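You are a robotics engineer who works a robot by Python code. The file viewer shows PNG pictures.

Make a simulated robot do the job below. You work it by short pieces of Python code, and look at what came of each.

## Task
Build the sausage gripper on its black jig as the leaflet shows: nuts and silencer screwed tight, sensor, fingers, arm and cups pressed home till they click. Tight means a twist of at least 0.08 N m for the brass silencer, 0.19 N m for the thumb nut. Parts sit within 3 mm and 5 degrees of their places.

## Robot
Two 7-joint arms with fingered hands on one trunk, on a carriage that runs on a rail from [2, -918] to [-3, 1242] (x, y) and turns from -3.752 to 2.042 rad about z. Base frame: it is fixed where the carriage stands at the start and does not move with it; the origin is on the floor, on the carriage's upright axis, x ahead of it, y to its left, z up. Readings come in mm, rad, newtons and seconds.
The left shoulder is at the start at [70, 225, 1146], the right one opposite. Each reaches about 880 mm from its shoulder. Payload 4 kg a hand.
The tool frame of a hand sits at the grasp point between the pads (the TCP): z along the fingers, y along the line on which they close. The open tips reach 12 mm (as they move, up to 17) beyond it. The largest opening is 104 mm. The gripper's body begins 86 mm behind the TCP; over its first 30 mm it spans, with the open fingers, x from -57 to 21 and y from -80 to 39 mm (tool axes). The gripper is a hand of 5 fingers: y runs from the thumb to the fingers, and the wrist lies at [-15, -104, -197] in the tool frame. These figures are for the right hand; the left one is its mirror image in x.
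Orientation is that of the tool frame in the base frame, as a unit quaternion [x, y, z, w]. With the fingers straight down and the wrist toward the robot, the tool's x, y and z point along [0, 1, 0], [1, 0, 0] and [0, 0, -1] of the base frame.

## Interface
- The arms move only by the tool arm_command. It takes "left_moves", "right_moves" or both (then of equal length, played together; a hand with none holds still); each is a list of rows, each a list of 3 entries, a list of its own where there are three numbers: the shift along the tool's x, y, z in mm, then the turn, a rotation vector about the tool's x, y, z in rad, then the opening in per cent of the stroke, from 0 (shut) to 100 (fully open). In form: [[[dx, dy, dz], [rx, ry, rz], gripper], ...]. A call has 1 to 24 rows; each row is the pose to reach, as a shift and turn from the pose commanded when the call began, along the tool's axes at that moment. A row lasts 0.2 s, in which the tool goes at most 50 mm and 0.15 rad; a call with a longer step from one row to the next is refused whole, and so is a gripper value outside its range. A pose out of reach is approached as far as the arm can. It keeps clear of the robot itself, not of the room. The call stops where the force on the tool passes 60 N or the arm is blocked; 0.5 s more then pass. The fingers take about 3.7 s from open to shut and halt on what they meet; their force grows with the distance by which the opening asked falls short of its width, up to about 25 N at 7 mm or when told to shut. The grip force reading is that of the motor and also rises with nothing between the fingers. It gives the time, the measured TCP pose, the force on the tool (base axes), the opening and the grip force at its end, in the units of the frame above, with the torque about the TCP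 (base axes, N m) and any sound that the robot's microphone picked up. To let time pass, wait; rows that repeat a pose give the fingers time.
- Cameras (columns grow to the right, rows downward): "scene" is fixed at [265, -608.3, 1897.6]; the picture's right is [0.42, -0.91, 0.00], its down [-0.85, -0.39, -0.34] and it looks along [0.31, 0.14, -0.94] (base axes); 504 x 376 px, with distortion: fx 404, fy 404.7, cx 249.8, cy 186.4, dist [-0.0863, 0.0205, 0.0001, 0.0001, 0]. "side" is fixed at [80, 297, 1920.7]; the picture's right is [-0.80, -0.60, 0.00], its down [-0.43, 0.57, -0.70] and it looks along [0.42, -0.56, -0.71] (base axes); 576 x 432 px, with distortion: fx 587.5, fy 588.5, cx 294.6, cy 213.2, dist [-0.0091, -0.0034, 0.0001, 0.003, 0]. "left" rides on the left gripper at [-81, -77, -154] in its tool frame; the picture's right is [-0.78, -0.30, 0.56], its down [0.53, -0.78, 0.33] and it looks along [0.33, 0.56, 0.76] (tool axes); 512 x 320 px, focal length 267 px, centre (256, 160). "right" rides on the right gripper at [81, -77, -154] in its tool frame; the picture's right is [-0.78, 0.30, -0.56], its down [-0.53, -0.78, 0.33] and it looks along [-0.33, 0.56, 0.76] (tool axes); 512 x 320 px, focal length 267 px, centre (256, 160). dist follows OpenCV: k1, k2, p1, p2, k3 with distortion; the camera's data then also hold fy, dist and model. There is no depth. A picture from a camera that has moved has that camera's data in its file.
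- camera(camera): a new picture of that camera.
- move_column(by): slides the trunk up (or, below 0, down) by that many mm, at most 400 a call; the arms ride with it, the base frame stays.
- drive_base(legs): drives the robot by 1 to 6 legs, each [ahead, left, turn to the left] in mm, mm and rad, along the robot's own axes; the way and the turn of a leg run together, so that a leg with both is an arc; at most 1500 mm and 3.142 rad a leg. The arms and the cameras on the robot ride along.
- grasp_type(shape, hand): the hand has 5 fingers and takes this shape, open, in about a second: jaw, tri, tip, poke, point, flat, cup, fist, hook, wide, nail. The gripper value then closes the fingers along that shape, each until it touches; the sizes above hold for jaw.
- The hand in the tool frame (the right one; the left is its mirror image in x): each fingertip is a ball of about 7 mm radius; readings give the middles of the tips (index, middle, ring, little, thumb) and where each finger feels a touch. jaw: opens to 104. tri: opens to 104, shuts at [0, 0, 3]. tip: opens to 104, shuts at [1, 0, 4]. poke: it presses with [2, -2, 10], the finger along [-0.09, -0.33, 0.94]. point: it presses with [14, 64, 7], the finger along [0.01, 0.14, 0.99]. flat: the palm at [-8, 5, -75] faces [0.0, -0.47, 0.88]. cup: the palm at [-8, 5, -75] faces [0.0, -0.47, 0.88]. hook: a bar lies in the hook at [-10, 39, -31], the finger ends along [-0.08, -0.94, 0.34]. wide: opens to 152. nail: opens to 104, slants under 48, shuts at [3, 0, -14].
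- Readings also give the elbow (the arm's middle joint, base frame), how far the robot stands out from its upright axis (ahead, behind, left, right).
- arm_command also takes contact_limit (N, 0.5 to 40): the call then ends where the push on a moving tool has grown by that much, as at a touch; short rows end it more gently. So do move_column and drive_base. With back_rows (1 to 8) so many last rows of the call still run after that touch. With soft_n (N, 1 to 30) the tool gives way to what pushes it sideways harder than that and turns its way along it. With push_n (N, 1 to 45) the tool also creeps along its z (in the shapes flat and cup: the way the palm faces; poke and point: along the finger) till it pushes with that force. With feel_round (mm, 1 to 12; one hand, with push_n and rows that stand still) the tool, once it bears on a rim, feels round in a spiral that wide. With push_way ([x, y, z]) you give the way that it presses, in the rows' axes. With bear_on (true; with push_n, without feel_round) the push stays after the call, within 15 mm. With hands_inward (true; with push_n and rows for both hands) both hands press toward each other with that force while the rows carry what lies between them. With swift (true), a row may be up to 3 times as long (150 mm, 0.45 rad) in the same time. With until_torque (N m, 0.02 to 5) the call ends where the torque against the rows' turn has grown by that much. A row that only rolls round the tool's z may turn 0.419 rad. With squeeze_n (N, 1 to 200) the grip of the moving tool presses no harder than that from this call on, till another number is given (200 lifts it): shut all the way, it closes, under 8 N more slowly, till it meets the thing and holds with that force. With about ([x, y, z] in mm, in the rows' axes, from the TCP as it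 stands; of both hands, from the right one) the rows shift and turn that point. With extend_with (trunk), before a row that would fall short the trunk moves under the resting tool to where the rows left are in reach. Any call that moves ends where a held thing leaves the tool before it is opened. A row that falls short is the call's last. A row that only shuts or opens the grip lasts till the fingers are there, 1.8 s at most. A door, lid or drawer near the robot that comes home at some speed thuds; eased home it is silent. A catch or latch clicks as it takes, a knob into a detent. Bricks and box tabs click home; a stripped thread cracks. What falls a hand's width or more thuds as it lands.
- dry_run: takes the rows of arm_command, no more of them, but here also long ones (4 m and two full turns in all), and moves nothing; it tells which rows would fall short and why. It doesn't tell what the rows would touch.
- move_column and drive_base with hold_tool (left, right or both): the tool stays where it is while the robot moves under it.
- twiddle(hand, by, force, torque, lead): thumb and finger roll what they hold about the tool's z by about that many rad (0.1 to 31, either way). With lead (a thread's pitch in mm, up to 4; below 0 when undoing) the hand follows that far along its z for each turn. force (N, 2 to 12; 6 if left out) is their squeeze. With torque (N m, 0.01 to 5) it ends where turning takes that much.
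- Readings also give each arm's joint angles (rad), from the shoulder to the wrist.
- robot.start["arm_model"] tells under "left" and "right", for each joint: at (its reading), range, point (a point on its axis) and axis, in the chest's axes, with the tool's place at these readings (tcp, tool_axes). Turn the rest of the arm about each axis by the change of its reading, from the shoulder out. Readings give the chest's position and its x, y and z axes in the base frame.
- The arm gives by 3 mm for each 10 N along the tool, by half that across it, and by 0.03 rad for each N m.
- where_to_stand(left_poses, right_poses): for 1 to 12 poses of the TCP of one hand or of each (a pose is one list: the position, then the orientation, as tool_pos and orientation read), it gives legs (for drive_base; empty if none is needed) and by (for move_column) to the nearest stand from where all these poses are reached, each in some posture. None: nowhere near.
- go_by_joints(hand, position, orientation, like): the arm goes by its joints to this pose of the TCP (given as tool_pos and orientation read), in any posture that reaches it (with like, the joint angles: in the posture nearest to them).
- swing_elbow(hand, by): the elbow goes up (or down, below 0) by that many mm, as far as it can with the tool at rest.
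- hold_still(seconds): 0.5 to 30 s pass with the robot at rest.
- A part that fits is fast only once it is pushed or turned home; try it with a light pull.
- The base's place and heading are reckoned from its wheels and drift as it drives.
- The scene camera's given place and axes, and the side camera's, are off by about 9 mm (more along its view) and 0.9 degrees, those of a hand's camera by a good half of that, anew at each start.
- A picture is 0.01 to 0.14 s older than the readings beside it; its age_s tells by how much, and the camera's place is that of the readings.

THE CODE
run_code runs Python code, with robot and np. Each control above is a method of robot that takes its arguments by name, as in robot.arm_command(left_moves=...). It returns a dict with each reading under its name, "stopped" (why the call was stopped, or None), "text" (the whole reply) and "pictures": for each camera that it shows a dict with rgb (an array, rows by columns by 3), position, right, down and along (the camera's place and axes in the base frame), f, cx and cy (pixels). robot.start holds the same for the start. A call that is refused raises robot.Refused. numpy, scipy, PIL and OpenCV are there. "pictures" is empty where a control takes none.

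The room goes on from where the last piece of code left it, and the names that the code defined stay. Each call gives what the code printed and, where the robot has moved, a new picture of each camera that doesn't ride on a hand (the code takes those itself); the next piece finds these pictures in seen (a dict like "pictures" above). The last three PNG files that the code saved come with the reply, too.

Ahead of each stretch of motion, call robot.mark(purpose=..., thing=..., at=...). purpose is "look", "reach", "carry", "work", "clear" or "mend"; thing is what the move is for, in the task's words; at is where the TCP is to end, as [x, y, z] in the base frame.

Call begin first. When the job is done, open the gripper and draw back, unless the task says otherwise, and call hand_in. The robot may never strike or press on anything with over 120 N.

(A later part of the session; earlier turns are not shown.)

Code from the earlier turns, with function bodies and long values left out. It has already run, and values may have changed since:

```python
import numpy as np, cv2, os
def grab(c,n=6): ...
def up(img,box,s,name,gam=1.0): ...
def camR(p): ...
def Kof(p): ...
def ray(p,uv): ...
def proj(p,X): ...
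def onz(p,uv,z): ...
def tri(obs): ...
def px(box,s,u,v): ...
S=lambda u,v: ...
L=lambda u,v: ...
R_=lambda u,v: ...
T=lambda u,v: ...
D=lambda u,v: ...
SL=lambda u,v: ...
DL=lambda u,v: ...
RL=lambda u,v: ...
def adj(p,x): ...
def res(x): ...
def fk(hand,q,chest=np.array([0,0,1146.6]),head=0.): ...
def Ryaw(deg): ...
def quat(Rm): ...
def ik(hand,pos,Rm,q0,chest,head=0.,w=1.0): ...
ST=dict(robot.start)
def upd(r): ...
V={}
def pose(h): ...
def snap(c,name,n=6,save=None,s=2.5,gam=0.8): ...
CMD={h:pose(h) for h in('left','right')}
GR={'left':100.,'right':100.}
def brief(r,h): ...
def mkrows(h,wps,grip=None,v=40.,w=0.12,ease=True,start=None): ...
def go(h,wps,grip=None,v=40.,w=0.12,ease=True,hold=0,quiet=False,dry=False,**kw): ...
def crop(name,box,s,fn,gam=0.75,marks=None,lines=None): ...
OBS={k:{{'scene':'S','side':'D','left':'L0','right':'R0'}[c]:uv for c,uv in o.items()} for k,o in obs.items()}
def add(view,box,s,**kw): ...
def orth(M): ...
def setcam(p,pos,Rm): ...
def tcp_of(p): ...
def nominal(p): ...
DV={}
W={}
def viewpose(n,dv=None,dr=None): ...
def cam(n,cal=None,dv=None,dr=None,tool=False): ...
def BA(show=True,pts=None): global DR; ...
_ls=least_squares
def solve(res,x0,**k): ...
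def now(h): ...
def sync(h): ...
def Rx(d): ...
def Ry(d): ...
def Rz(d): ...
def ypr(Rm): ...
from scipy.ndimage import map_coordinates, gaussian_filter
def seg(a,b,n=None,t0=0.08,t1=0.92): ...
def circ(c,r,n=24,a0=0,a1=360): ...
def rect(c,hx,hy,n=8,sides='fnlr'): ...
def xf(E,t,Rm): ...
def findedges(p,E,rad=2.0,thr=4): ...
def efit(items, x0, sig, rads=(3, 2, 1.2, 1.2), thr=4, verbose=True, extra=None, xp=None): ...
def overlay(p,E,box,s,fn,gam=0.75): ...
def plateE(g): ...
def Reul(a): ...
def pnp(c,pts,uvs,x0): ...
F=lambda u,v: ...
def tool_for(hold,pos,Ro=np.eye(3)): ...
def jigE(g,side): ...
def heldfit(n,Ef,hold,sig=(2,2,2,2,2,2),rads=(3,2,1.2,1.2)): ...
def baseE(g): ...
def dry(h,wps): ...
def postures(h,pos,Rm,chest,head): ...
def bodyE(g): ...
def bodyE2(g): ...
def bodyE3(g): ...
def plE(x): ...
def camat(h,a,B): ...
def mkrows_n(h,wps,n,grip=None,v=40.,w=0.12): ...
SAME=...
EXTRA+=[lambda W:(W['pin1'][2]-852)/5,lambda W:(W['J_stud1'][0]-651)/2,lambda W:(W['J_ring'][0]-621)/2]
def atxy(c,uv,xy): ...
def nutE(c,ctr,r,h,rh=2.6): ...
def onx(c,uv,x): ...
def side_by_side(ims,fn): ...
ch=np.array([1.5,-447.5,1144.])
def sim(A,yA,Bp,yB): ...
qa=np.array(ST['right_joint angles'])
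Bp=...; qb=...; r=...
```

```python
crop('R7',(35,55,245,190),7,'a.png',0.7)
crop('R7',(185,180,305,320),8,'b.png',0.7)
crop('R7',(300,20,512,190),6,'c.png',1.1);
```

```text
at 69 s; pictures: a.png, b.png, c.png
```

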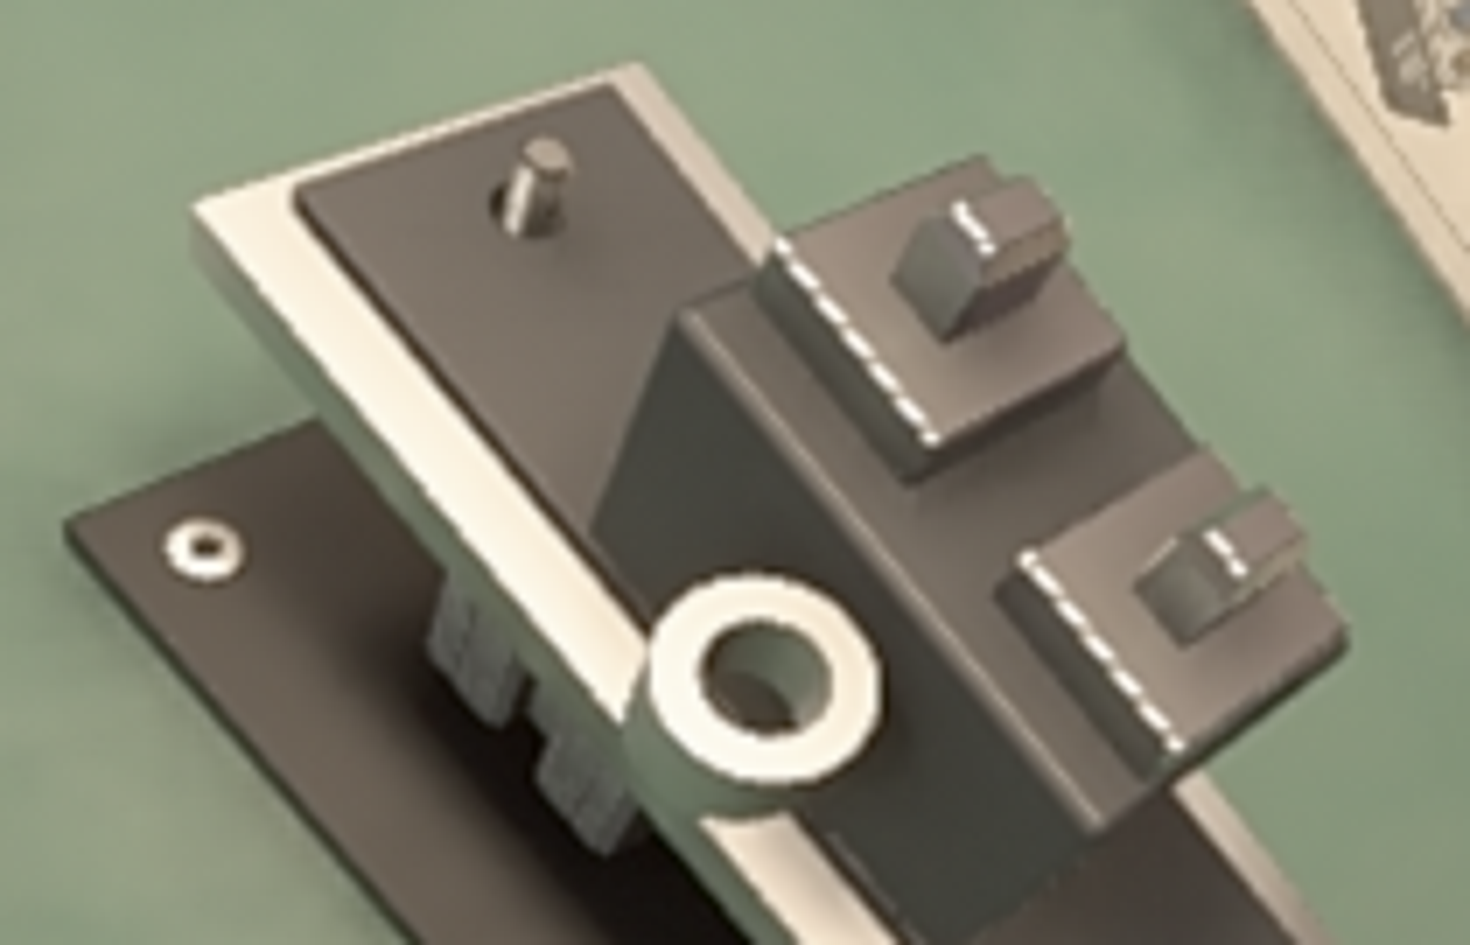

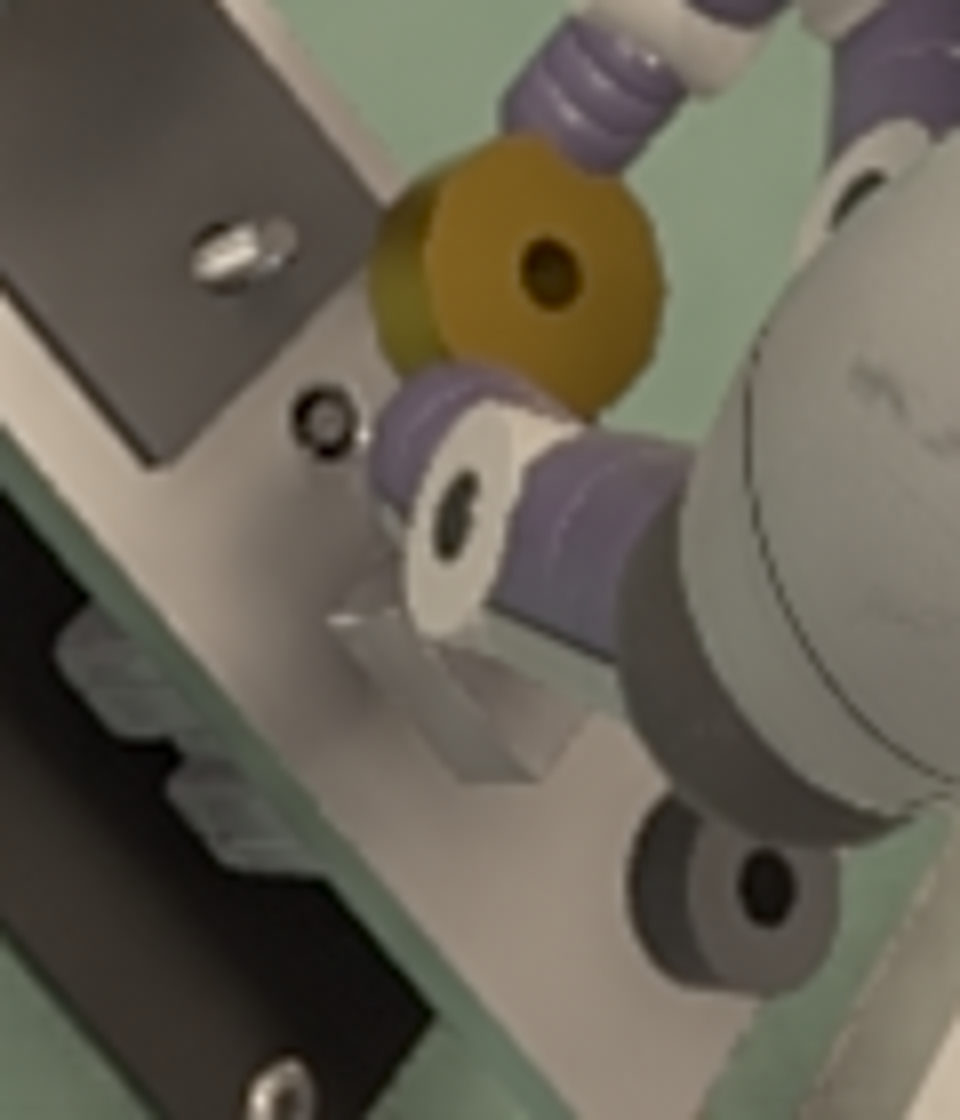

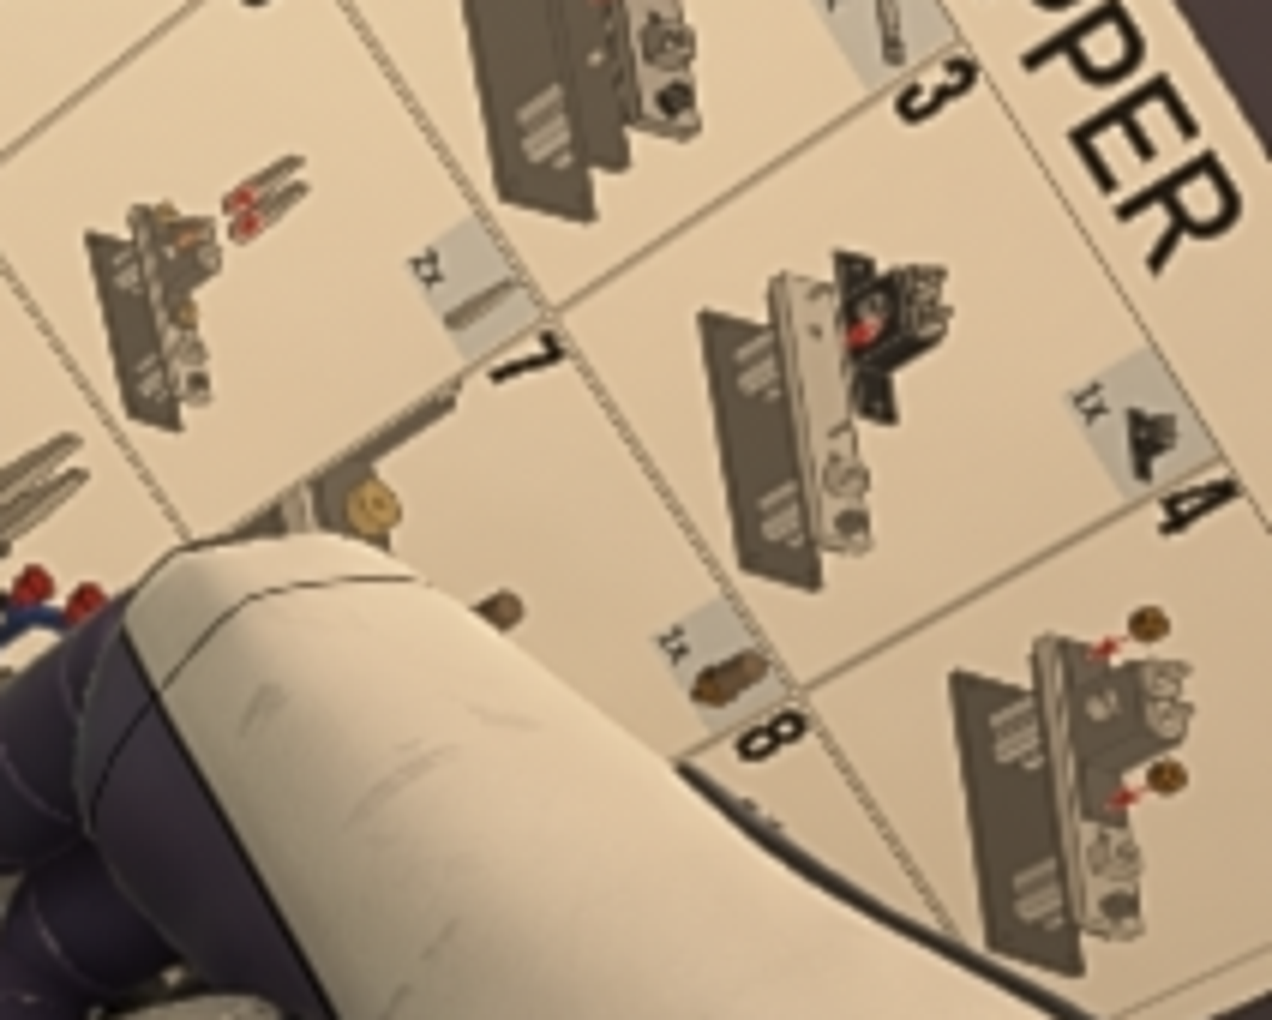

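```python
add('R7',(35,55),7,J_nl=(189,206),J_fl=(638,60),J_stud1=(546,158),J_ring=(766,677),jig_scr_nl=(207,547),jig_b_nl=(62,523),J_peg1=(1014,214),J_peg2=(1257,533),J_j1nl=(778,238),J_j1nr=(934,443),J_j2nl=(1024,553),J_j2nr=(1180,750),J_j1fl=(980,153),J_j1fr=(1124,341),J_j2fr=(1348,627),J_bnl=(683,312))
add('R7',(185,180),8,J_stud2=(273,243),J_port=(767,888),J_hs=(325,422),jig_scr_nr=(284,1098))
add('R7',(0,0),2.5,leaf_bl=(495,81))
add('L10',(0,0),2.5,J_hs=(733,483),J_stud2=(634,511))
add('L18',(385,35),6,J_peg1=(146,411),J_peg2=(236,335),J_j1nl=(212,460),J_j2nl=(303,382),J_bnl=(268,497))
add('L16',(200,125),5,J_stud2=(560,955),J_j1fl=(194,195),J_j1fr=(238,334),J_j2fr=(324,596),J_peg1=(77,281))
SAME+=[['J_stud1','J_stud2'],['J_hs','J_nl'],['J_peg1','J_peg2'],['J_j1nl','J_j1nr','J_j2nl','J_j2nr','J_j1fl','J_j1fr','J_j2fr']]
del EXTRA[2:]
BA(pts=[k for k in OBS if k.startswith('J_')])
def nutE2(c,t,Rm,r=12.33,h=10,rh=2.8,hub=False):
    d=Rm.T@(c['position']-t); a=np.degrees(np.arctan2(d[1],d[0])); z=np.zeros(3)
    E=[circ(z,r,24,a+90,a+270),circ(z-[0,0,h],r,20,a-80,a+80)]
    if not hub: E+=[circ(z,rh,14),circ(z,r,20,a-80,a+80)]
    return xf(np.vstack(E),t,Rm)
NM=[[px((185,180),8,*q) for q in[(490,100),(570,10),(720,60),(640,190),(580,190),(530,140)]],[px((185,180),8,*q) for q in[(355,440),(400,360),(490,345),(610,410),(720,440),(700,700),(380,640)]]]
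V['R7']['mask']=NM; V['R5']['mask']=NM
c=cam('R5'); x=efit([(c,lambda x:nutE2(c,x[:3],Reul([0,x[3],x[4]])))],[648,-827.3,860,0,0],[2,2,.3,3,3],rads=(2,1.2,1)); a,B=viewpose('R5'); print(B.T@(x[:3]-a),B.T@Reul([0,x[3],x[4]])[:,2])
a,B=viewpose('R7'); c=cam('R7'); DV['L19']=DV['L18']; c2=cam('L19')
x=efit([(c,lambda x:nutE2(c,x[:3],Reul([0,x[3],x[4]]))),(c2,lambda x:nutE2(c2,x[:3],Reul([0,x[3],x[4]]),hub=True))],np.r_[a+B@[0,0,-.7],0,0],[2,2,1,3,3],rads=(2,1.2,1)); print(B.T@(x[:3]-a),B.T@Reul([0,x[3],x[4]])[:,2])
side_by_side([overlay(c,nutE2(c,x[:3],Reul([0,x[3],x[4]])),(220,185,280,245),10,None),overlay(c2,nutE2(c2,x[:3],Reul([0,x[3],x[4]]),hub=True),(440,62,480,102),15,None)],'a.png')
```

```text
cost 137.50521211254474 404 drift [-0.54 -0.26 -0.04]
  res L0 jig_t_nl [-0.04 -0.67]
  res L18 J_fl [-0.34  0.62]
  res L18 J_ring [ 0.69 -0.02]
  res L18 J_peg1 [-0.04 -0.69]
  res L2 body_t3 [0.41 0.72]
  res R0 jig_b_nl [ 0.17 -0.79]
  res R1 f2_bnl [-0.71  0.75]
  res R2 f2_bnr [-0.62 -0.02]
  tip L3 0 [-0.77 -0.94]
  tip L3 1 [ 0.16 -1.1 ]
  tip R2 0 [ 0.21 -0.25]
  tip R3 0 [-1.04 -0.14]
scene [ 6.19  4.89  7.83  0.64 -0.2  -0.28]
side [-3.92 -0.55  0.21 -0.28 -0.22  0.1 ]
left [ 0.26 -5.62 -2.64 -0.08 -0.12 -0.14]
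right [ 3.46 -1.63  1.65  0.26 -0.15  0.02]
L2 [ 0.04  0.31 -0.02  0.05  0.04  0.01]
L3 [ 0.36  0.01 -0.02 -0.04 -0.05  0.11]
L8 [-0.22 -0.22 -0.13 -0.06 -0.02 -0.04]
R0 [-0.21 -0.12  0.15 -0.06 -0.    0.01]
R1 [ 0.13  0.38  0.24  0.01 -0.    0.04]
R2 [0.36 0.14 0.48 0.17 0.   0.04]
R3 [-0.29 -0.3  -0.58 -0.08 -0.03 -0.03]
R7 [-0.05 -0.27 -0.25 -0.03  0.03 -0.04]
J_nl [ 622.35 -321.46  891.26] [0.34 0.37 0.56]
J_fl [ 678.09 -321.53  891.33] [0.35 0.38 0.57]
J_stud1 [ 650.54 -337.81  908.01] [0.36 0.37 0.58]
J_ring [ 620.86 -405.23  935.02] [0.37 0.39 0.66]
J_fr [ 678.15 -580.54  891.29] [0.49 0.46 0.58]
J_nr [ 623.2  -581.06  891.29] [0.42 0.46 0.58]
J_port [ 650.47 -566.29  904.  ] [0.57 0.46 1.01]
J_peg1 [ 651.11 -387.19  970.52] [0.36 0.39 0.61]
J_peg2 [ 651.08 -423.26  970.47] [0.4  0.4  0.61]
J_j1nl [ 638.36 -375.82  956.81] [0.36 0.39 0.58]
J_j1nr [ 638.09 -398.69  956.77] [0.39 0.4  0.59]
J_j2nl [ 638.28 -411.61  956.79] [0.36 0.39 0.58]
J_j2nr [ 638.42 -434.86  956.77] [0.4  0.4  0.59]
J_j1fl [ 663.02 -375.68  956.72] [0.37 0.4  0.58]
J_j1fr [ 662.93 -398.69  956.73] [0.36 0.38 0.58]
J_j2fr [ 663.14 -434.76  956.79] [0.36 0.37 0.58]
J_bnl [ 631.91 -374.5   946.4 ] [0.36 0.38 0.62]
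J_stud2 [ 650.63 -474.28  908.01] [0.33 0.35 0.58]
J_hs [ 650.71 -496.23  891.26] [0.38 0.37 0.58]
fit [ 647.51 -827.13  860.3     0.31   -0.11] 
 sd [0.06 0.18 0.26 0.7  0.47] 
 n/med [(54, 0.23)]
[-0.53 -0.08 -1.13] [ 0.  0. -1.]
fit [ 644.61 -484.57  955.91   -0.64   -0.17] 
 sd [0.07 0.05 0.08 0.46 0.36] 
 n/med [(53, 0.19), (38, 0.12)]
[-1.14  0.74  0.43] [-0.   -0.01 -1.  ]
at 69 s; pictures: a.png
```

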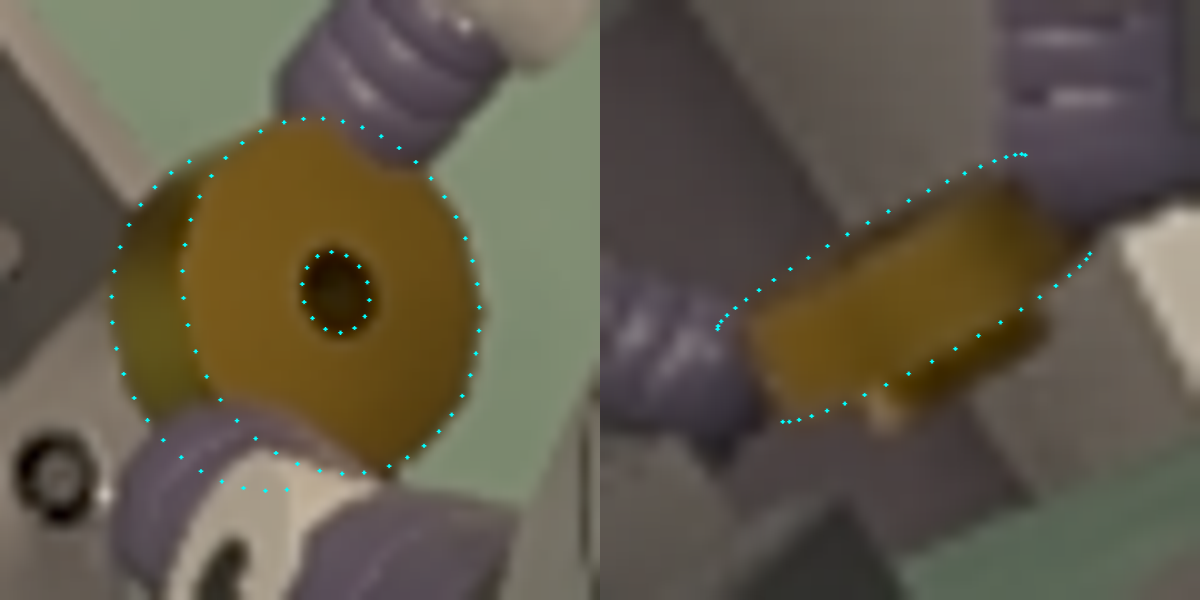

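```python
RMK=[(np.array([(1280,520),(1040,360),(880,255),(790,280),(690,350),(605,480),(570,520),(565,640),(680,730),(760,730),(860,690),(920,800),(1280,800)])/2.5).tolist()]
def learn(n,E,rad=1.5):
    c=cam(n); m,nr,g=findedges(c,E,rad,6)
    return np.array([np.r_[onz(c,m[i],E[i,2]),E[i,3:]] for i in range(len(E)) if g[i]])
V['R7']['mask']=RMK
E0=np.vstack([seg((622.5,-322,891.3),(622.6,-385,891.3),14),seg((622.7,-415,891.3),(623.1,-580,891.3),30),seg((622.4,-321.5,891.3),(678,-321.5,891.3),14),seg((678.1,-322,891.3),(678.1,-360,891.3),8),
   circ((620.9,-405.2,935),6.2,16),circ((620.9,-405.2,935),11,24,-150,100),seg((630.7,-440,896.5),(630.7,-485,896.5),10),seg((630.7,-485.7,896.5),(668,-485.7,896.5),12),circ((650.7,-496.2,891.3),4.5,12),circ((650.5,-566.3,904),4.3,10)])
EJ=learn('R7',E0); print(len(E0),len(EJ))
def localize(n,E=None,mask=None,rads=(2.5,1.5,1,1)):
    E=EJ if E is None else E
    V[n]['mask']=RMK if mask is None else mask
    sc=np.array([1,1,1,.01,.01,.01])
    x=efit([((lambda x:cam(n,dv=x*sc)),lambda x:E)],np.zeros(6),[.7,.7,.7,.15,.15,.15],rads=rads,thr=6)
    DV[n]=x*sc; return viewpose(n)
NH=np.array([-0.4,0,-0.8]); Rs2=Ryaw(22); S2=W['J_stud2'].copy(); S1=W['J_stud1'].copy()
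CMD['right']=viewpose('R7')
go('right',[(np.r_[S2[:2],938]-Rs2@NH+[-1,-1,0],Rs2),(np.r_[S2[:2],928]-Rs2@NH,Rs2)],v=8,quiet=True)
snap('right','R8'); a,B=localize('R8'); print(a,ypr(B),'nut bottom - stud',a+B@(NH+[0,0,15])-S2)
overlay(cam('R8'),EJ,(30,20,330,320),3.5,'a.png');
```

```text
150 138
stopped: None | err [1.02 2.21 1.6 ] [0.16 0.03 0.17]
fit [-2.01 -0.54  0.18  0.58 -0.05  0.16] 
 sd [0.06 0.04 0.12 0.06 0.09 0.04] 
 n/med [(109, 0.13)]
[ 650.02 -472.36  928.78] [22.27 -0.17  0.45] nut bottom - stud [-0.46  1.67  6.57]
at 70 s; pictures: scene, side, a.png
```

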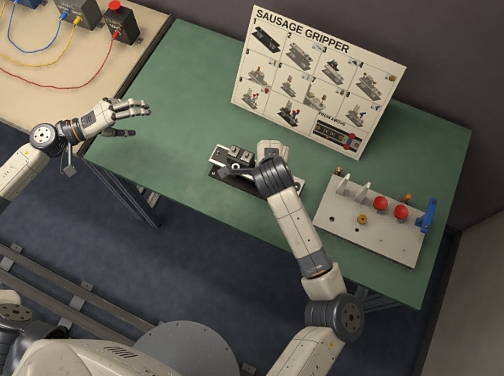

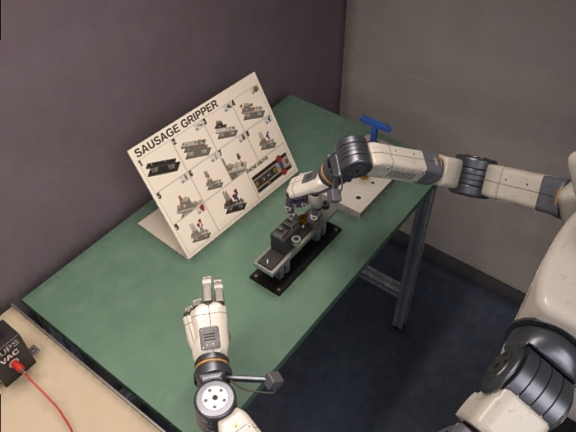

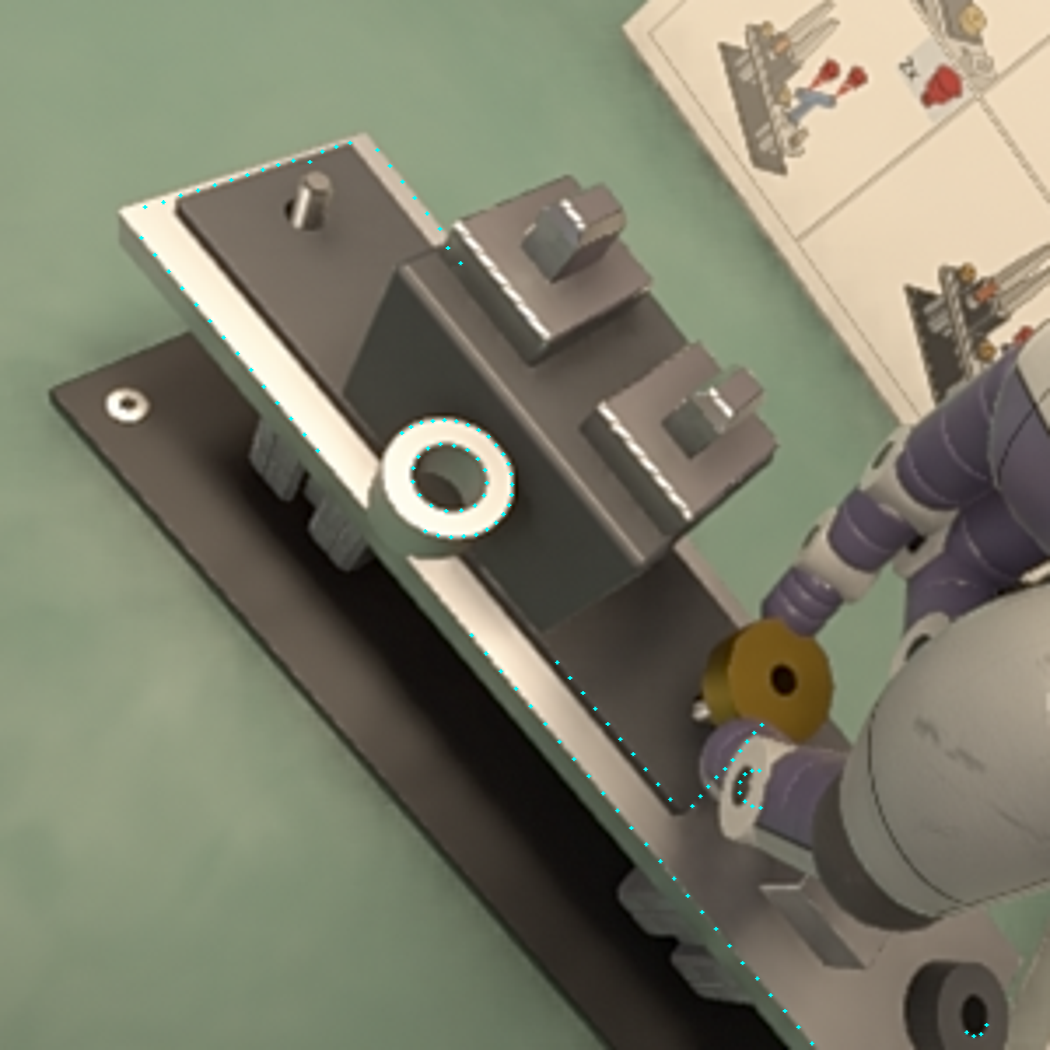

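```python
def gray(p): return p['fl']@[.4,.35,.25]
def match(ref,cur,X,half=6,search=5):
    cr,cc=cam(ref),(cur if isinstance(cur,dict) else cam(cur)); uv=proj(cc,X)[0]; st=0.25
    h,w=cc['fl'].shape[:2]
    if not(half<uv[0]<w-half and half<uv[1]<h-half): return None
    g=np.arange(-half,half+.01,st); U,Vv=np.meshgrid(uv[0]+g,uv[1]+g)
    d=np.stack([(U-cc['cx'])/cc['f'],(Vv-cc['cy'])/cc['f'],np.ones_like(U)],-1)@camR(cc).T
    Pw=cc['position']+d*((X[2]-cc['position'][2])/d[...,2:]); q=proj(cr,Pw.reshape(-1,3)).reshape(*U.shape,2)
    tpl=np.stack([map_coordinates(cr['fl'][...,k],[q[...,1],q[...,0]],order=1,mode='nearest') for k in range(3)],-1).astype(np.float32)
    g2=np.arange(-half-search,half+search+.01,st); U2,V2=np.meshgrid(uv[0]+g2,uv[1]+g2)
    im=np.stack([map_coordinates(cc['fl'][...,k],[V2,U2],order=1,mode='nearest') for k in range(3)],-1).astype(np.float32)
    r=cv2.matchTemplate(im,tpl,cv2.TM_CCOEFF_NORMED); j,i=np.unravel_index(r.argmax(),r.shape)
    if not(0<i<r.shape[1]-1 and 0<j<r.shape[0]-1): return None
    f=lambda a,b,c:0.5*(a-c)/(a-2*b+c)
    return uv+np.array([i+f(*r[j,i-1:i+2]),j+f(*r[j-1:j+2,i])])*st-search,float(r.max())
FE=[('R7',k,W[k].copy(),h) for k,h in[('J_nl',5),('J_fl',5),('J_ring',17),('jig_scr_nl',8),('jig_b_nl',6),('J_j1nr',5),('J_j2nl',5),('J_j2nr',5),('J_j1nl',5),('J_port',7),('J_hs',6),('J_j2fr',5)]]
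FE.append(('R7','fl_nr',onz(cam('R7'),px((185,180),8,160,467),896.3),6)); FE.append(('R7','fl_nl',onz(cam('R7'),px((35,55),7,296,186),896.3),6))
def localize(n,skip=(),mask=None,feats=None,verbose=True,minc=0.85):
    DV[n]=np.zeros(6); c=cam(n); Xs=[];U=[];nm=[]
    mask=RMK if mask is None else mask
    for ref,k,X,h in (feats or FE):
        if k in skip: continue
        uv=proj(c,X)[0]
        if any(cv2.pointPolygonTest(np.array(m,np.float32),(float(uv[0]),float(uv[1])),True)>-3 for m in mask): continue
        m=match(ref,c,X,h)
        if m and m[1]>minc: Xs.append(X);U.append(m[0]);nm.append(k)
    Xs=np.array(Xs);U=np.array(U); sc=np.array([1,1,1,.01,.01,.01])
    f=lambda x:np.r_[(proj(cam(n,dv=x*sc),Xs)-U).ravel()/0.25,x/[.6,.6,.6,.15,.15,.15]]
    s=_ls(f,np.zeros(6),loss='soft_l1',f_scale=2); DV[n]=s.x*sc
    if verbose: print('dv',s.x,{k:round(float(np.linalg.norm(e))*.25,2) for k,e in zip(nm,s.fun[:-6].reshape(-1,2))})
    return viewpose(n)
a,B=localize('R8'); print(a,ypr(B),'nut bottom - stud',a+B@(NH+[0,0,15])-S2)
```

```text
dv [-1.62 -0.64 -0.69 -0.01  0.06 -0.07] {'J_nl': 0.06, 'J_fl': 0.28, 'J_ring': 0.21, 'jig_scr_nl': 0.04, 'jig_b_nl': 0.06, 'J_j1nr': 0.24, 'J_j2nl': 0.3, 'J_j2nr': 0.34, 'J_port': 0.07, 'fl_nr': 0.19, 'fl_nl': 0.1}
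[ 650.41 -472.46  927.91] [22.14  0.01  0.16] nut bottom - stud [-0.09  1.48  5.7 ]
at 70 s; pictures: none, as the robot has not moved
```

```python
CMD['right']=(a,B)
go('right',[(np.r_[S2[:2],925]-Rs2@NH,Rs2),(np.r_[S2[:2],917]-Rs2@NH,Rs2)],v=1.0,ease=False,contact_limit=2.5)
snap('right','R9'); a,B=localize('R9'); print(a,ypr(B),'nut bottom - stud',a+B@(NH+[0,0,15])-S2)
snap('left','L20'); DV['L20']=DV['L18']
side_by_side([crop('R9',(200,170,290,260),7,None),crop('L20',(435,70,505,140),9,None)],'a.png')
```

```text
time: 72.3
right_tool_pos: [651.8, -471.8, 921.5]
right_orientation: [0.558, 0.83, 0.001, -0.001]
right_force: [-2.0, -1.8, 0.3]
right_moment: [-0.02, 0.01, -0.04]
right_opening: 21.8
right_grip_force: 12.5
right_shape: tip
right_fingertips: [[0.2, 16.5, 3.4], [-9.1, -3.1, -58.4], [-25.0, -3.6, -66.6], [-36.7, -6.2, -70.3], [0.3, -16.9, 1.8]]
right_touch: [[-0.4, 11.9, 2.7], -, -, -, [-1.0, -12.5, 3.8]]
right_joint angles: [1.094, 0.304, -0.929, 1.499, 0.717, -1.408, 0.513]
right_elbow: [369.7, -757.7, 1002.0]
right joints allow a turn about the tool's z of: [2.094, -1.745]
chest position: [1.5, -448.2, 1143.4]
stopped in row 9 (right hand): the force on the tool changed by as much as was asked; the commanded pose now lies on the row's line, as far along as the tool got
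stopped: stopped in row 9 (right hand): the force on the tool changed by as much as was asked; the commanded pose now lies on the row's line, as far along as the tool got | err [1.32 2.11 5.3 ] [0.16 0.03 0.17]
dv [-0.94 -0.64 -0.82  0.06 -0.01 -0.08] {'J_nl': 0.1, 'J_fl': 0.41, 'J_ring': 0.22, 'jig_scr_nl': 0.04, 'jig_b_nl': 0.02, 'J_j1nr': 0.4, 'J_j2nl': 0.57, 'J_j2nr': 0.54, 'fl_nl': 0.34}
[ 650.93 -472.45  921.05] [22.15  0.04  0.17] nut bottom - stud [ 0.42  1.49 -1.16]
at 72 s; pictures: scene, side, a.png
```

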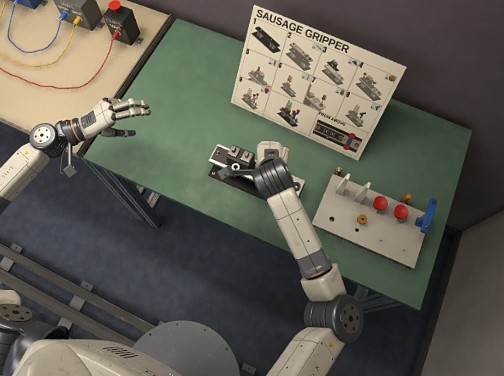

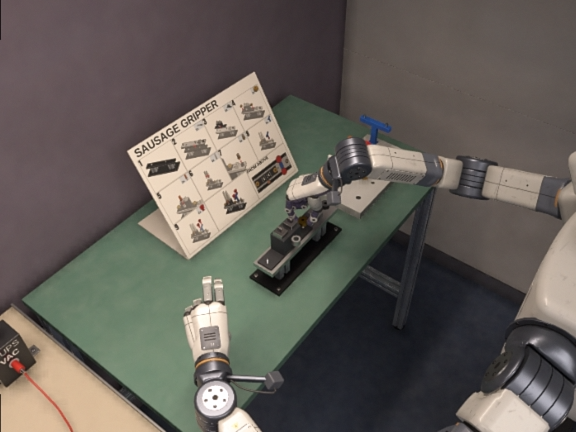

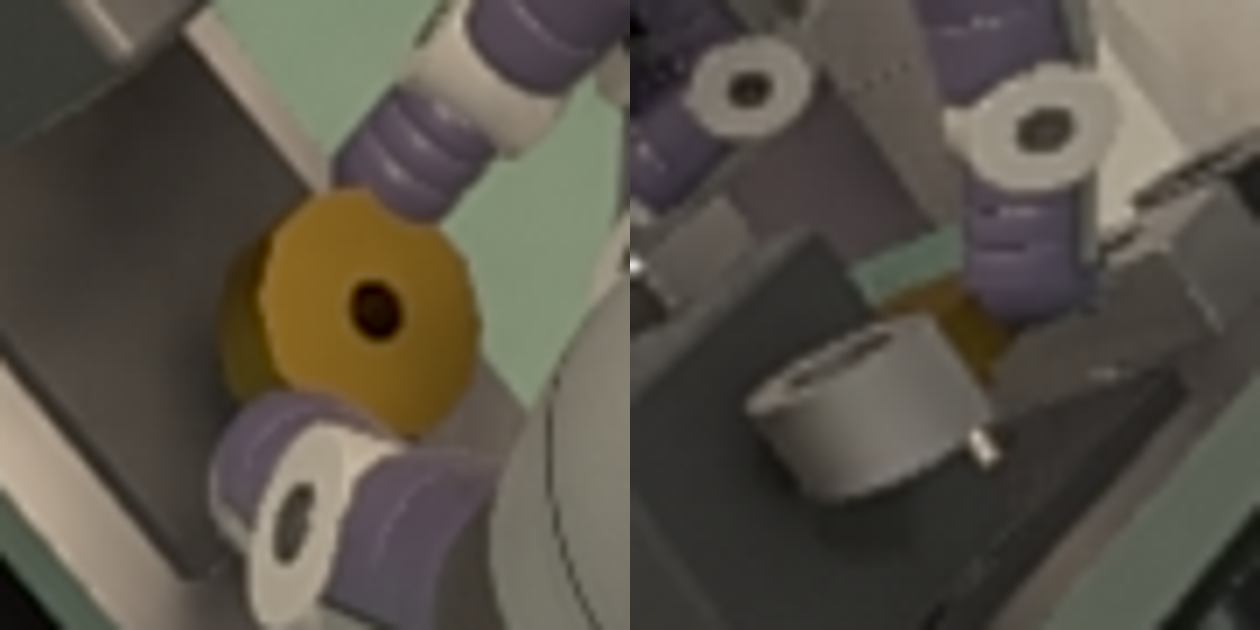

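```python
def nutfit(n,x0=None,zs=1.0,show=None):
    V[n]['mask']=NM; c=cam(n); a,B=viewpose(n)
    best=None
    x0=np.r_[a+B@NH,0,0] if x0 is None else x0
    x=efit([(c,lambda x:nutE2(c,x[:3],Reul([0,x[3],x[4]])))],x0,[2,2,zs,8,8],rads=(3,2,1.2,1))
    Rn_=Reul([0,x[3],x[4]]); print('in tool',B.T@(x[:3]-a),'axis in tool',np.degrees(B.T@Rn_[:,2])[:2],'bottom',x[:3]-15*Rn_[:,2])
    if show: overlay(c,nutE2(c,x[:3],Rn_),(215,180,285,250),10,show)
    return x
x=nutfit('R9',show='a.png',zs=.3); nutfit('R8',zs=.3);
```

```text
fit [ 650.79 -472.78  922.37   -0.81   -5.18] 
 sd [0.17 0.08 0.26 0.69 0.66] 
 n/med [(53, 0.25)]
in tool [-0.25 -0.25 -1.32] axis in tool [5.26 1.16] bottom [ 651.   -474.13  907.44]
fit [ 650.57 -472.84  929.      0.24   -0.4 ] 
 sd [0.16 0.08 0.26 0.61 0.6 ] 
 n/med [(54, 0.13)]
in tool [-0.4   0.   -1.09] axis in tool [0.44 0.36] bottom [ 650.5  -472.95  914.  ]
at 72 s; pictures: a.png
```

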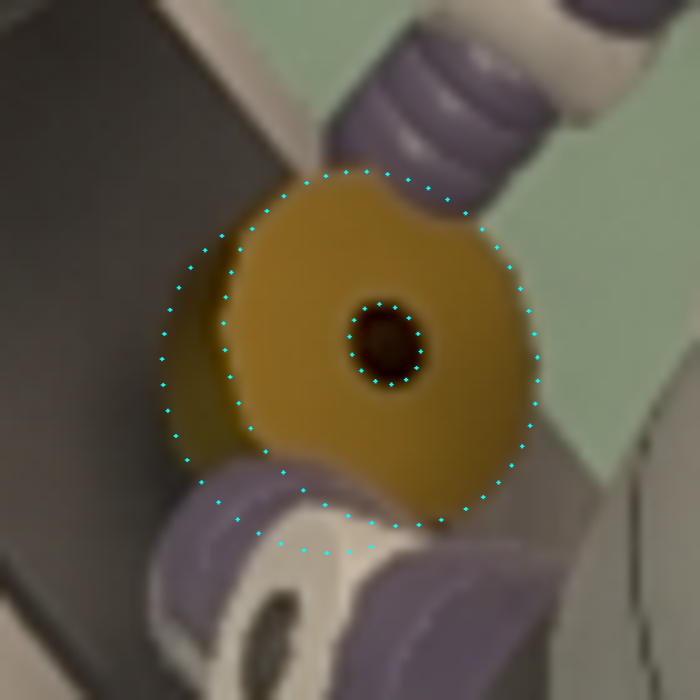

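```python
def rel(h,d,rot=(0,0,0),n=1,grip=None,hold=0,quiet=False,**kw):
    p,Rm=pose(h); g=GR[h] if grip is None else grip
    rows=[[(Rm.T@np.array(d,float)*(i+1)/n).tolist(),(Rm.T@np.radians(rot)*(i+1)/n).tolist(),float(g)] for i in range(n)]
    rows+=[rows[-1]]*hold
    r=upd(robot.arm_command(**{h+'_moves':rows},**kw)); GR[h]=g; CMD[h]=pose(h)
    if not quiet: short(r,h)
    return r
def short(r,h):
    drop=('right_' if h=='left' else 'left_','trunk travel','robot x','stands out','chest',h+'_elbow',h+'_joint',h+'_orient','left joints','right joints')
    print(' | '.join(l.replace(h+'_','') for l in r['text'].split('\n') if not l.startswith(drop)))
robot.mark(purpose='work',thing='thumb nut',at=[650.6,-474.3,911])
rel('right',[-0.4,-1.5,-0.8],n=2,hold=2)
snap('right','R10'); a,B=localize('R10',verbose=False); print(a,ypr(B)); x=nutfit('R10',show='a.png',zs=.3)
```

```text
time: 73.2 | tool_pos: [651.6, -472.7, 920.3] | force: [-1.1, -0.5, -0.2] | mean force: [-1.22, -0.13, -0.21] | moment: [0.01, -0.03, -0.02] | opening: 21.8 | grip_force: 12.0 | shape: tip | fingertips: [[0.2, 16.5, 3.4], [-9.1, -3.1, -58.4], [-25.0, -3.6, -66.6], [-36.7, -6.2, -70.3], [0.3, -16.9, 1.8]] | touch: [[0.1, 12.5, 3.2], -, -, -, [-0.1, -12.0, 2.1]]
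[ 651.11 -473.61  920.01] [22.15 -0.03  0.18]
fit [ 651.08 -474.05  921.18    0.73    0.1 ] 
 sd [0.17 0.08 0.26 0.6  0.58] 
 n/med [(53, 0.15)]
in tool [-0.39 -0.19 -1.17] axis in tool [-0.19  0.67] bottom [ 650.89 -474.02  906.18]
at 73 s; pictures: scene, side, a.png
```

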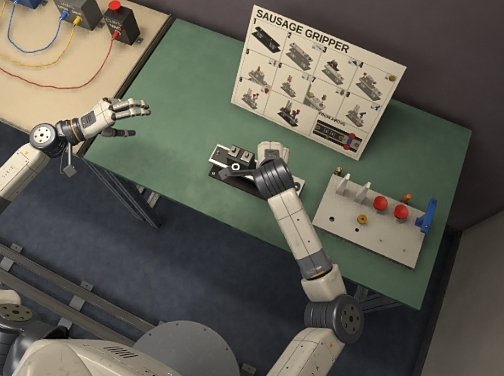

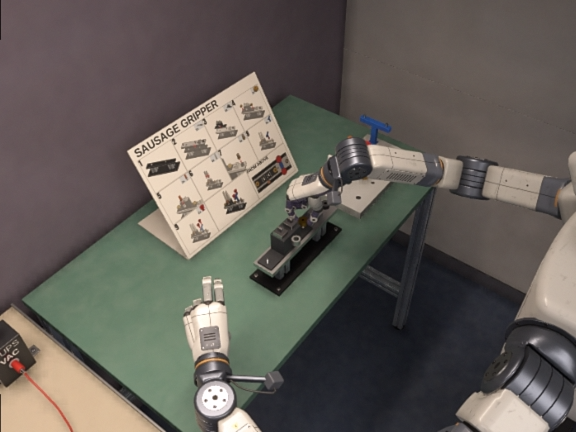

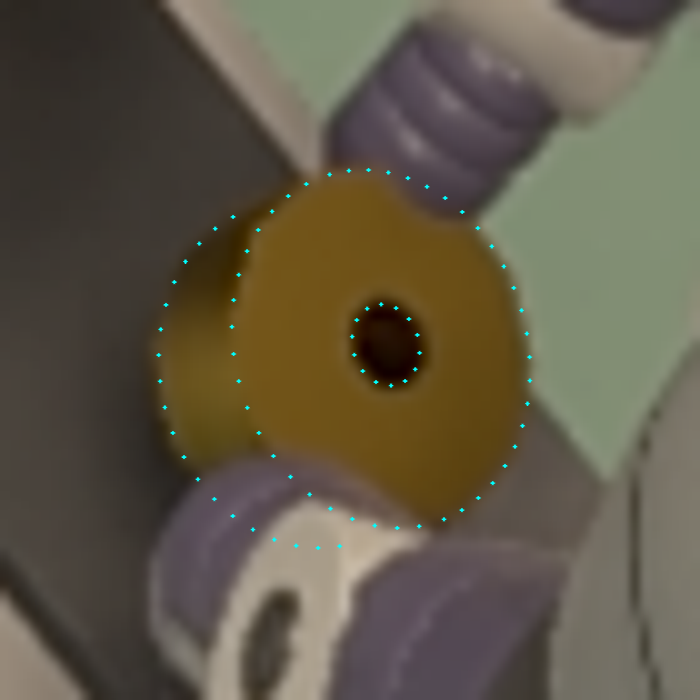

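```python
rel('right',[-0.5,-0.2,-10],n=12,contact_limit=3)
snap('right','R11'); a,B=localize('R11',verbose=False); print(a,ypr(B)); x=nutfit('R11',show='a.png',zs=.3)
```

```text
time: 75.2 | tool_pos: [650.2, -473.7, 916.6] | force: [-0.1, 0.8, 0.1] | moment: [0.03, -0.01, 0.02] | opening: 21.8 | grip_force: 12.3 | shape: tip | fingertips: [[0.2, 16.5, 3.4], [-9.1, -3.1, -58.4], [-25.0, -3.6, -66.6], [-36.7, -6.2, -70.3], [0.3, -16.9, 1.8]] | touch: [[0.1, 11.7, 3.3], -, -, -, [-0.5, -12.2, 2.5]] | stopped in row 8 (right hand): the force on the tool changed by as much as was asked; the commanded pose now lies on the row's line, as far along as the tool got
[ 650.22 -473.84  915.85] [22.09 -0.06  0.14]
fit [ 650.46 -473.93  917.08   -0.14   -2.  ] 
 sd [0.17 0.08 0.26 0.65 0.61] 
 n/med [(53, 0.24)]
in tool [-0.17  0.19 -1.23] axis in tool [2.04 0.68] bottom [ 650.5  -474.45  902.09]
at 75 s; pictures: scene, side, a.png
```

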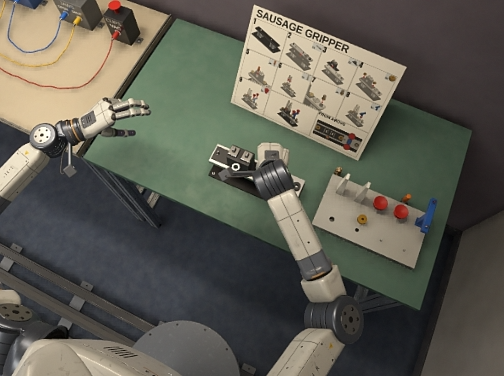

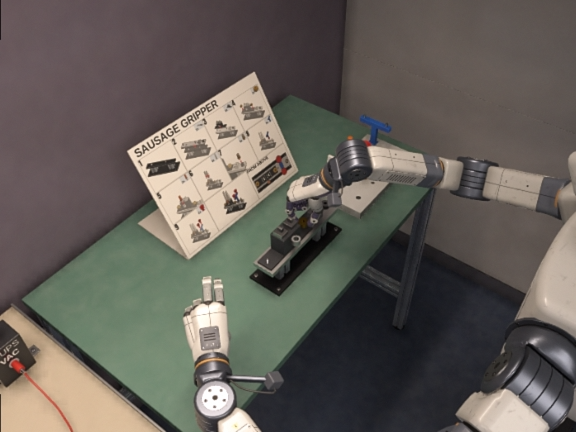

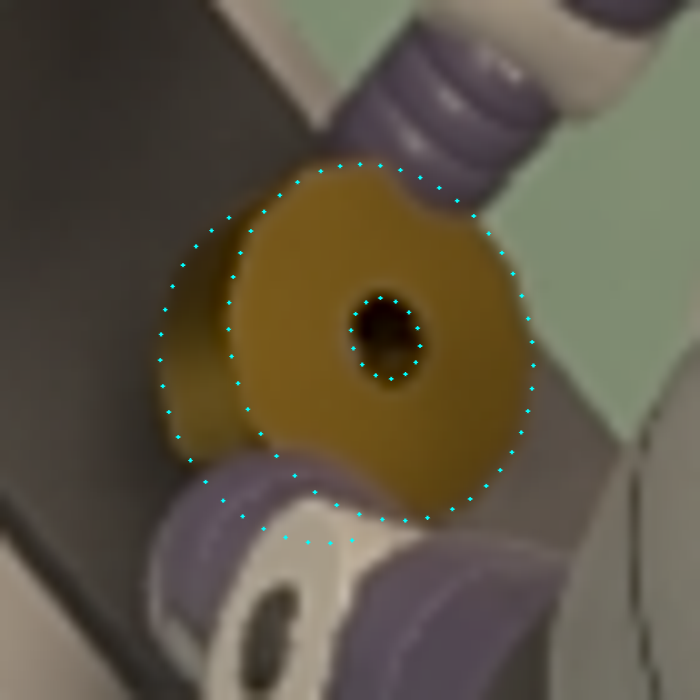

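```python
r=upd(robot.twiddle(hand='right',by=6.28,force=6,torque=0.12,lead=1.0)); short(r,'right')
snap('right','R12'); a,B=localize('R12',verbose=False); print(a,ypr(B))
def nutz(n,S_,z0,show=None):
    V[n]['mask']=NM; c=cam(n)
    x=efit([(c,lambda x:nutE2(c,x[:3],Reul([0,x[3],x[4]])))],np.r_[S_[:2],z0,0,0],[.03,.03,3,1,1],rads=(3,2,1.2,1))
    if show: overlay(c,nutE2(c,x[:3],Reul([0,x[3],x[4]])),(200,165,300,265),7,show)
    return x
x=nutz('R12',S2,916,'a.png')
```

```text
time: 93.8 | tool_pos: [650.7, -475.1, 915.9] | force: [0.2, -0.6, -0.6] | moment: [0.01, -0.03, -0.01] | opening: 29.9 | grip_force: 0.2 | shape: tip | fingertips: [[4.6, 20.1, 4.4], [-9.6, -2.3, -51.8], [-25.2, -5.4, -59.5], [-37.5, -6.9, -64.5], [-5.1, -20.5, 3.2]] | fingers rolled: 6.231 | strokes: 9
[ 650.81 -474.49  914.56] [21.88 -0.04 -0.03]
fit [ 650.64 -474.24  915.52   -0.67   -0.88] 
 sd [0.03 0.03 0.09 0.52 0.47] 
 n/med [(54, 0.25)]
at 94 s; pictures: scene, side, a.png
```

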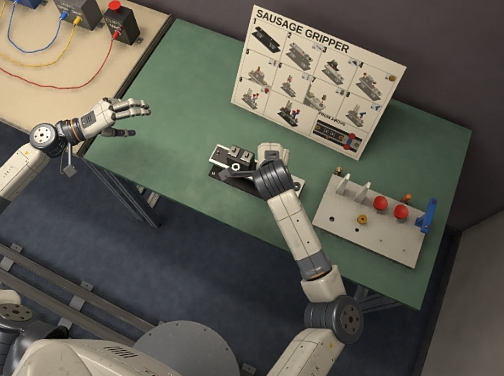

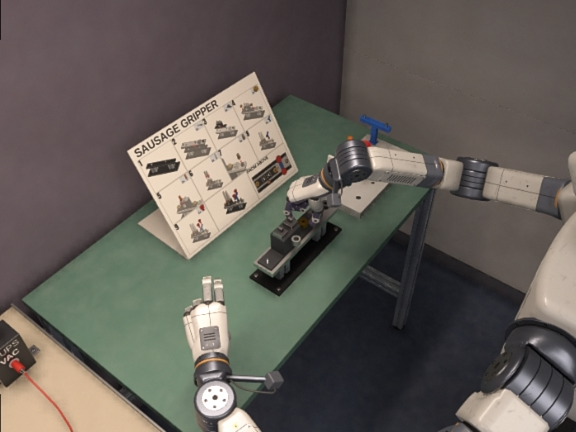

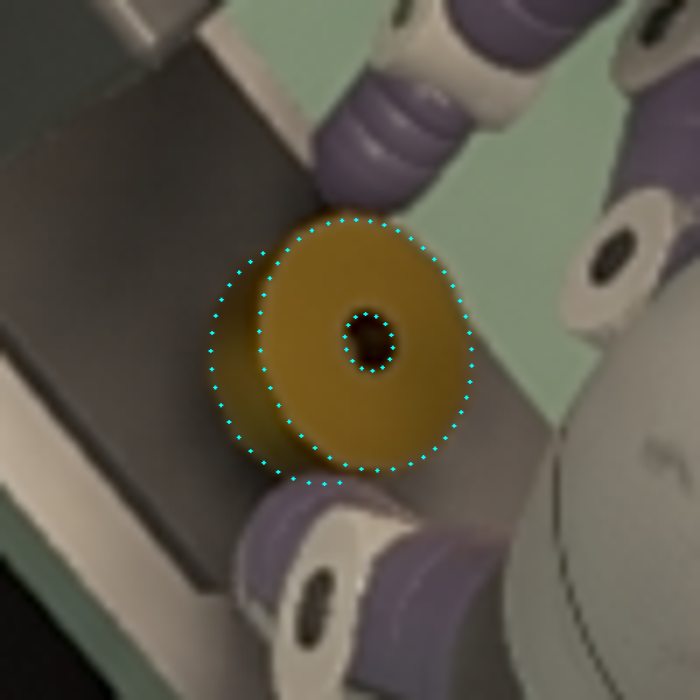

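```python
nutz('R11',S2,917)
r=upd(robot.twiddle(hand='right',by=19,force=8,torque=0.12,lead=1.0)); short(r,'right')
snap('right','R13'); a,B=localize('R13',verbose=False); print(a,ypr(B))
x=nutz('R13',S2,a[2]+0.5,'a.png')
```

```text
fit [ 650.63 -474.25  916.56   -0.72   -0.76] 
 sd [0.03 0.03 0.08 0.51 0.47] 
 n/med [(53, 0.25)]
time: 147.6 | tool_pos: [651.4, -473.7, 911.1] | force: [-0.3, 0.1, -0.5] | mean force: [-1.03, -0.92, 0.05] | moment: [0.02, 0.01, 0.02] | opening: 27.8 | grip_force: 0.0 | shape: tip | fingertips: [[4.6, 20.7, 4.3], [-7.9, -3.0, -52.0], [-24.5, -6.0, -58.7], [-36.0, -6.9, -65.8], [-5.6, -21.8, 2.8]] | fingers rolled: 18.954 | strokes: 26
[ 650.74 -474.28  911.56] [22.24 -0.3  -0.14]
fit [ 650.64 -474.25  912.26   -1.68   -0.57] 
 sd [0.03 0.03 0.09 0.57 0.48] 
 n/med [(53, 0.26)]
at 148 s; pictures: scene, side, a.png
```

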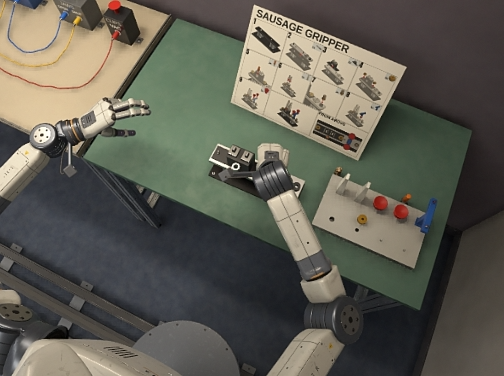

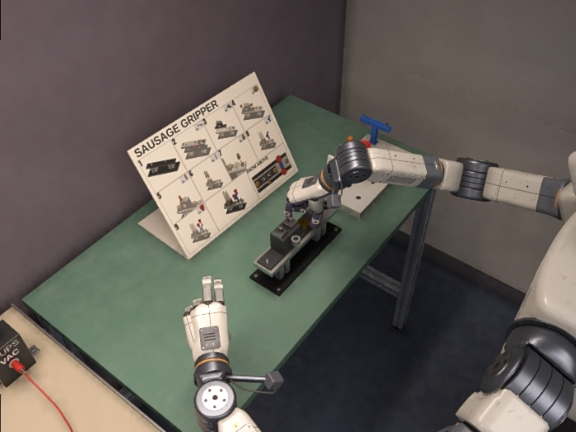

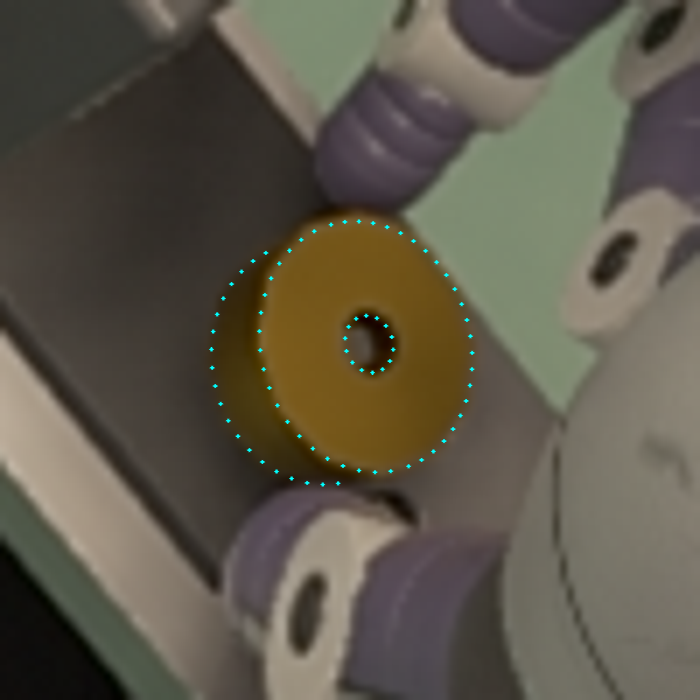

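```python
r=upd(robot.twiddle(hand='right',by=14,force=12,torque=0.27,lead=1.0)); short(r,'right')
snap('right','R14'); a,B=localize('R14',verbose=False); print(a,ypr(B))
x=nutz('R14',S2,911.3,'a.png')
```

```text
time: 201.4 | tool_pos: [654.2, -475.4, 912.4] | force: [0.4, -0.3, -0.9] | mean force: [0.27, -0.4, 0.06] | moment: [-0.01, 0.01, -0.03] | opening: 48.7 | grip_force: 0.0 | shape: tip | fingertips: [[-0.7, 31.5, 4.5], [-8.3, -2.9, -47.8], [-25.2, -7.1, -56.2], [-36.9, -8.6, -63.3], [0.4, -32.2, 2.7]] | fingers rolled: 4.922 | strokes: 8 | stopped: the twist at the wrist rose to the torque asked for
Traceback (most recent call last):
  File "code62", line 3, in <module>
    snap('right','R14'); a,B=localize('R14',verbose=False); print(a,ypr(B))
                             ~~~~~~~~^^^^^^^^^^^^^^^^^^^^^
  File "code55", line 30, in localize
    s=_ls(f,np.zeros(6),loss='soft_l1',f_scale=2); DV[n]=s.x*sc
  File "code55", line 29, in <lambda>
    f=lambda x:np.r_[(proj(cam(n,dv=x*sc),Xs)-U).ravel()/0.25,x/[.6,.6,.6,.15,.15,.15]]
                      ~~~~^^^^^^^^^^^^^^^^^^^
  File "code4", line 14, in proj
    X=np.atleast_2d(np.array(X,float)); Xc=(X-p['position'])@camR(p)
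                                            ~^~~~~~~~~~~~~~
ValueError: operands could not be broadcast together with shapes (1,0) (3,)
at 201 s; pictures: scene, side
```

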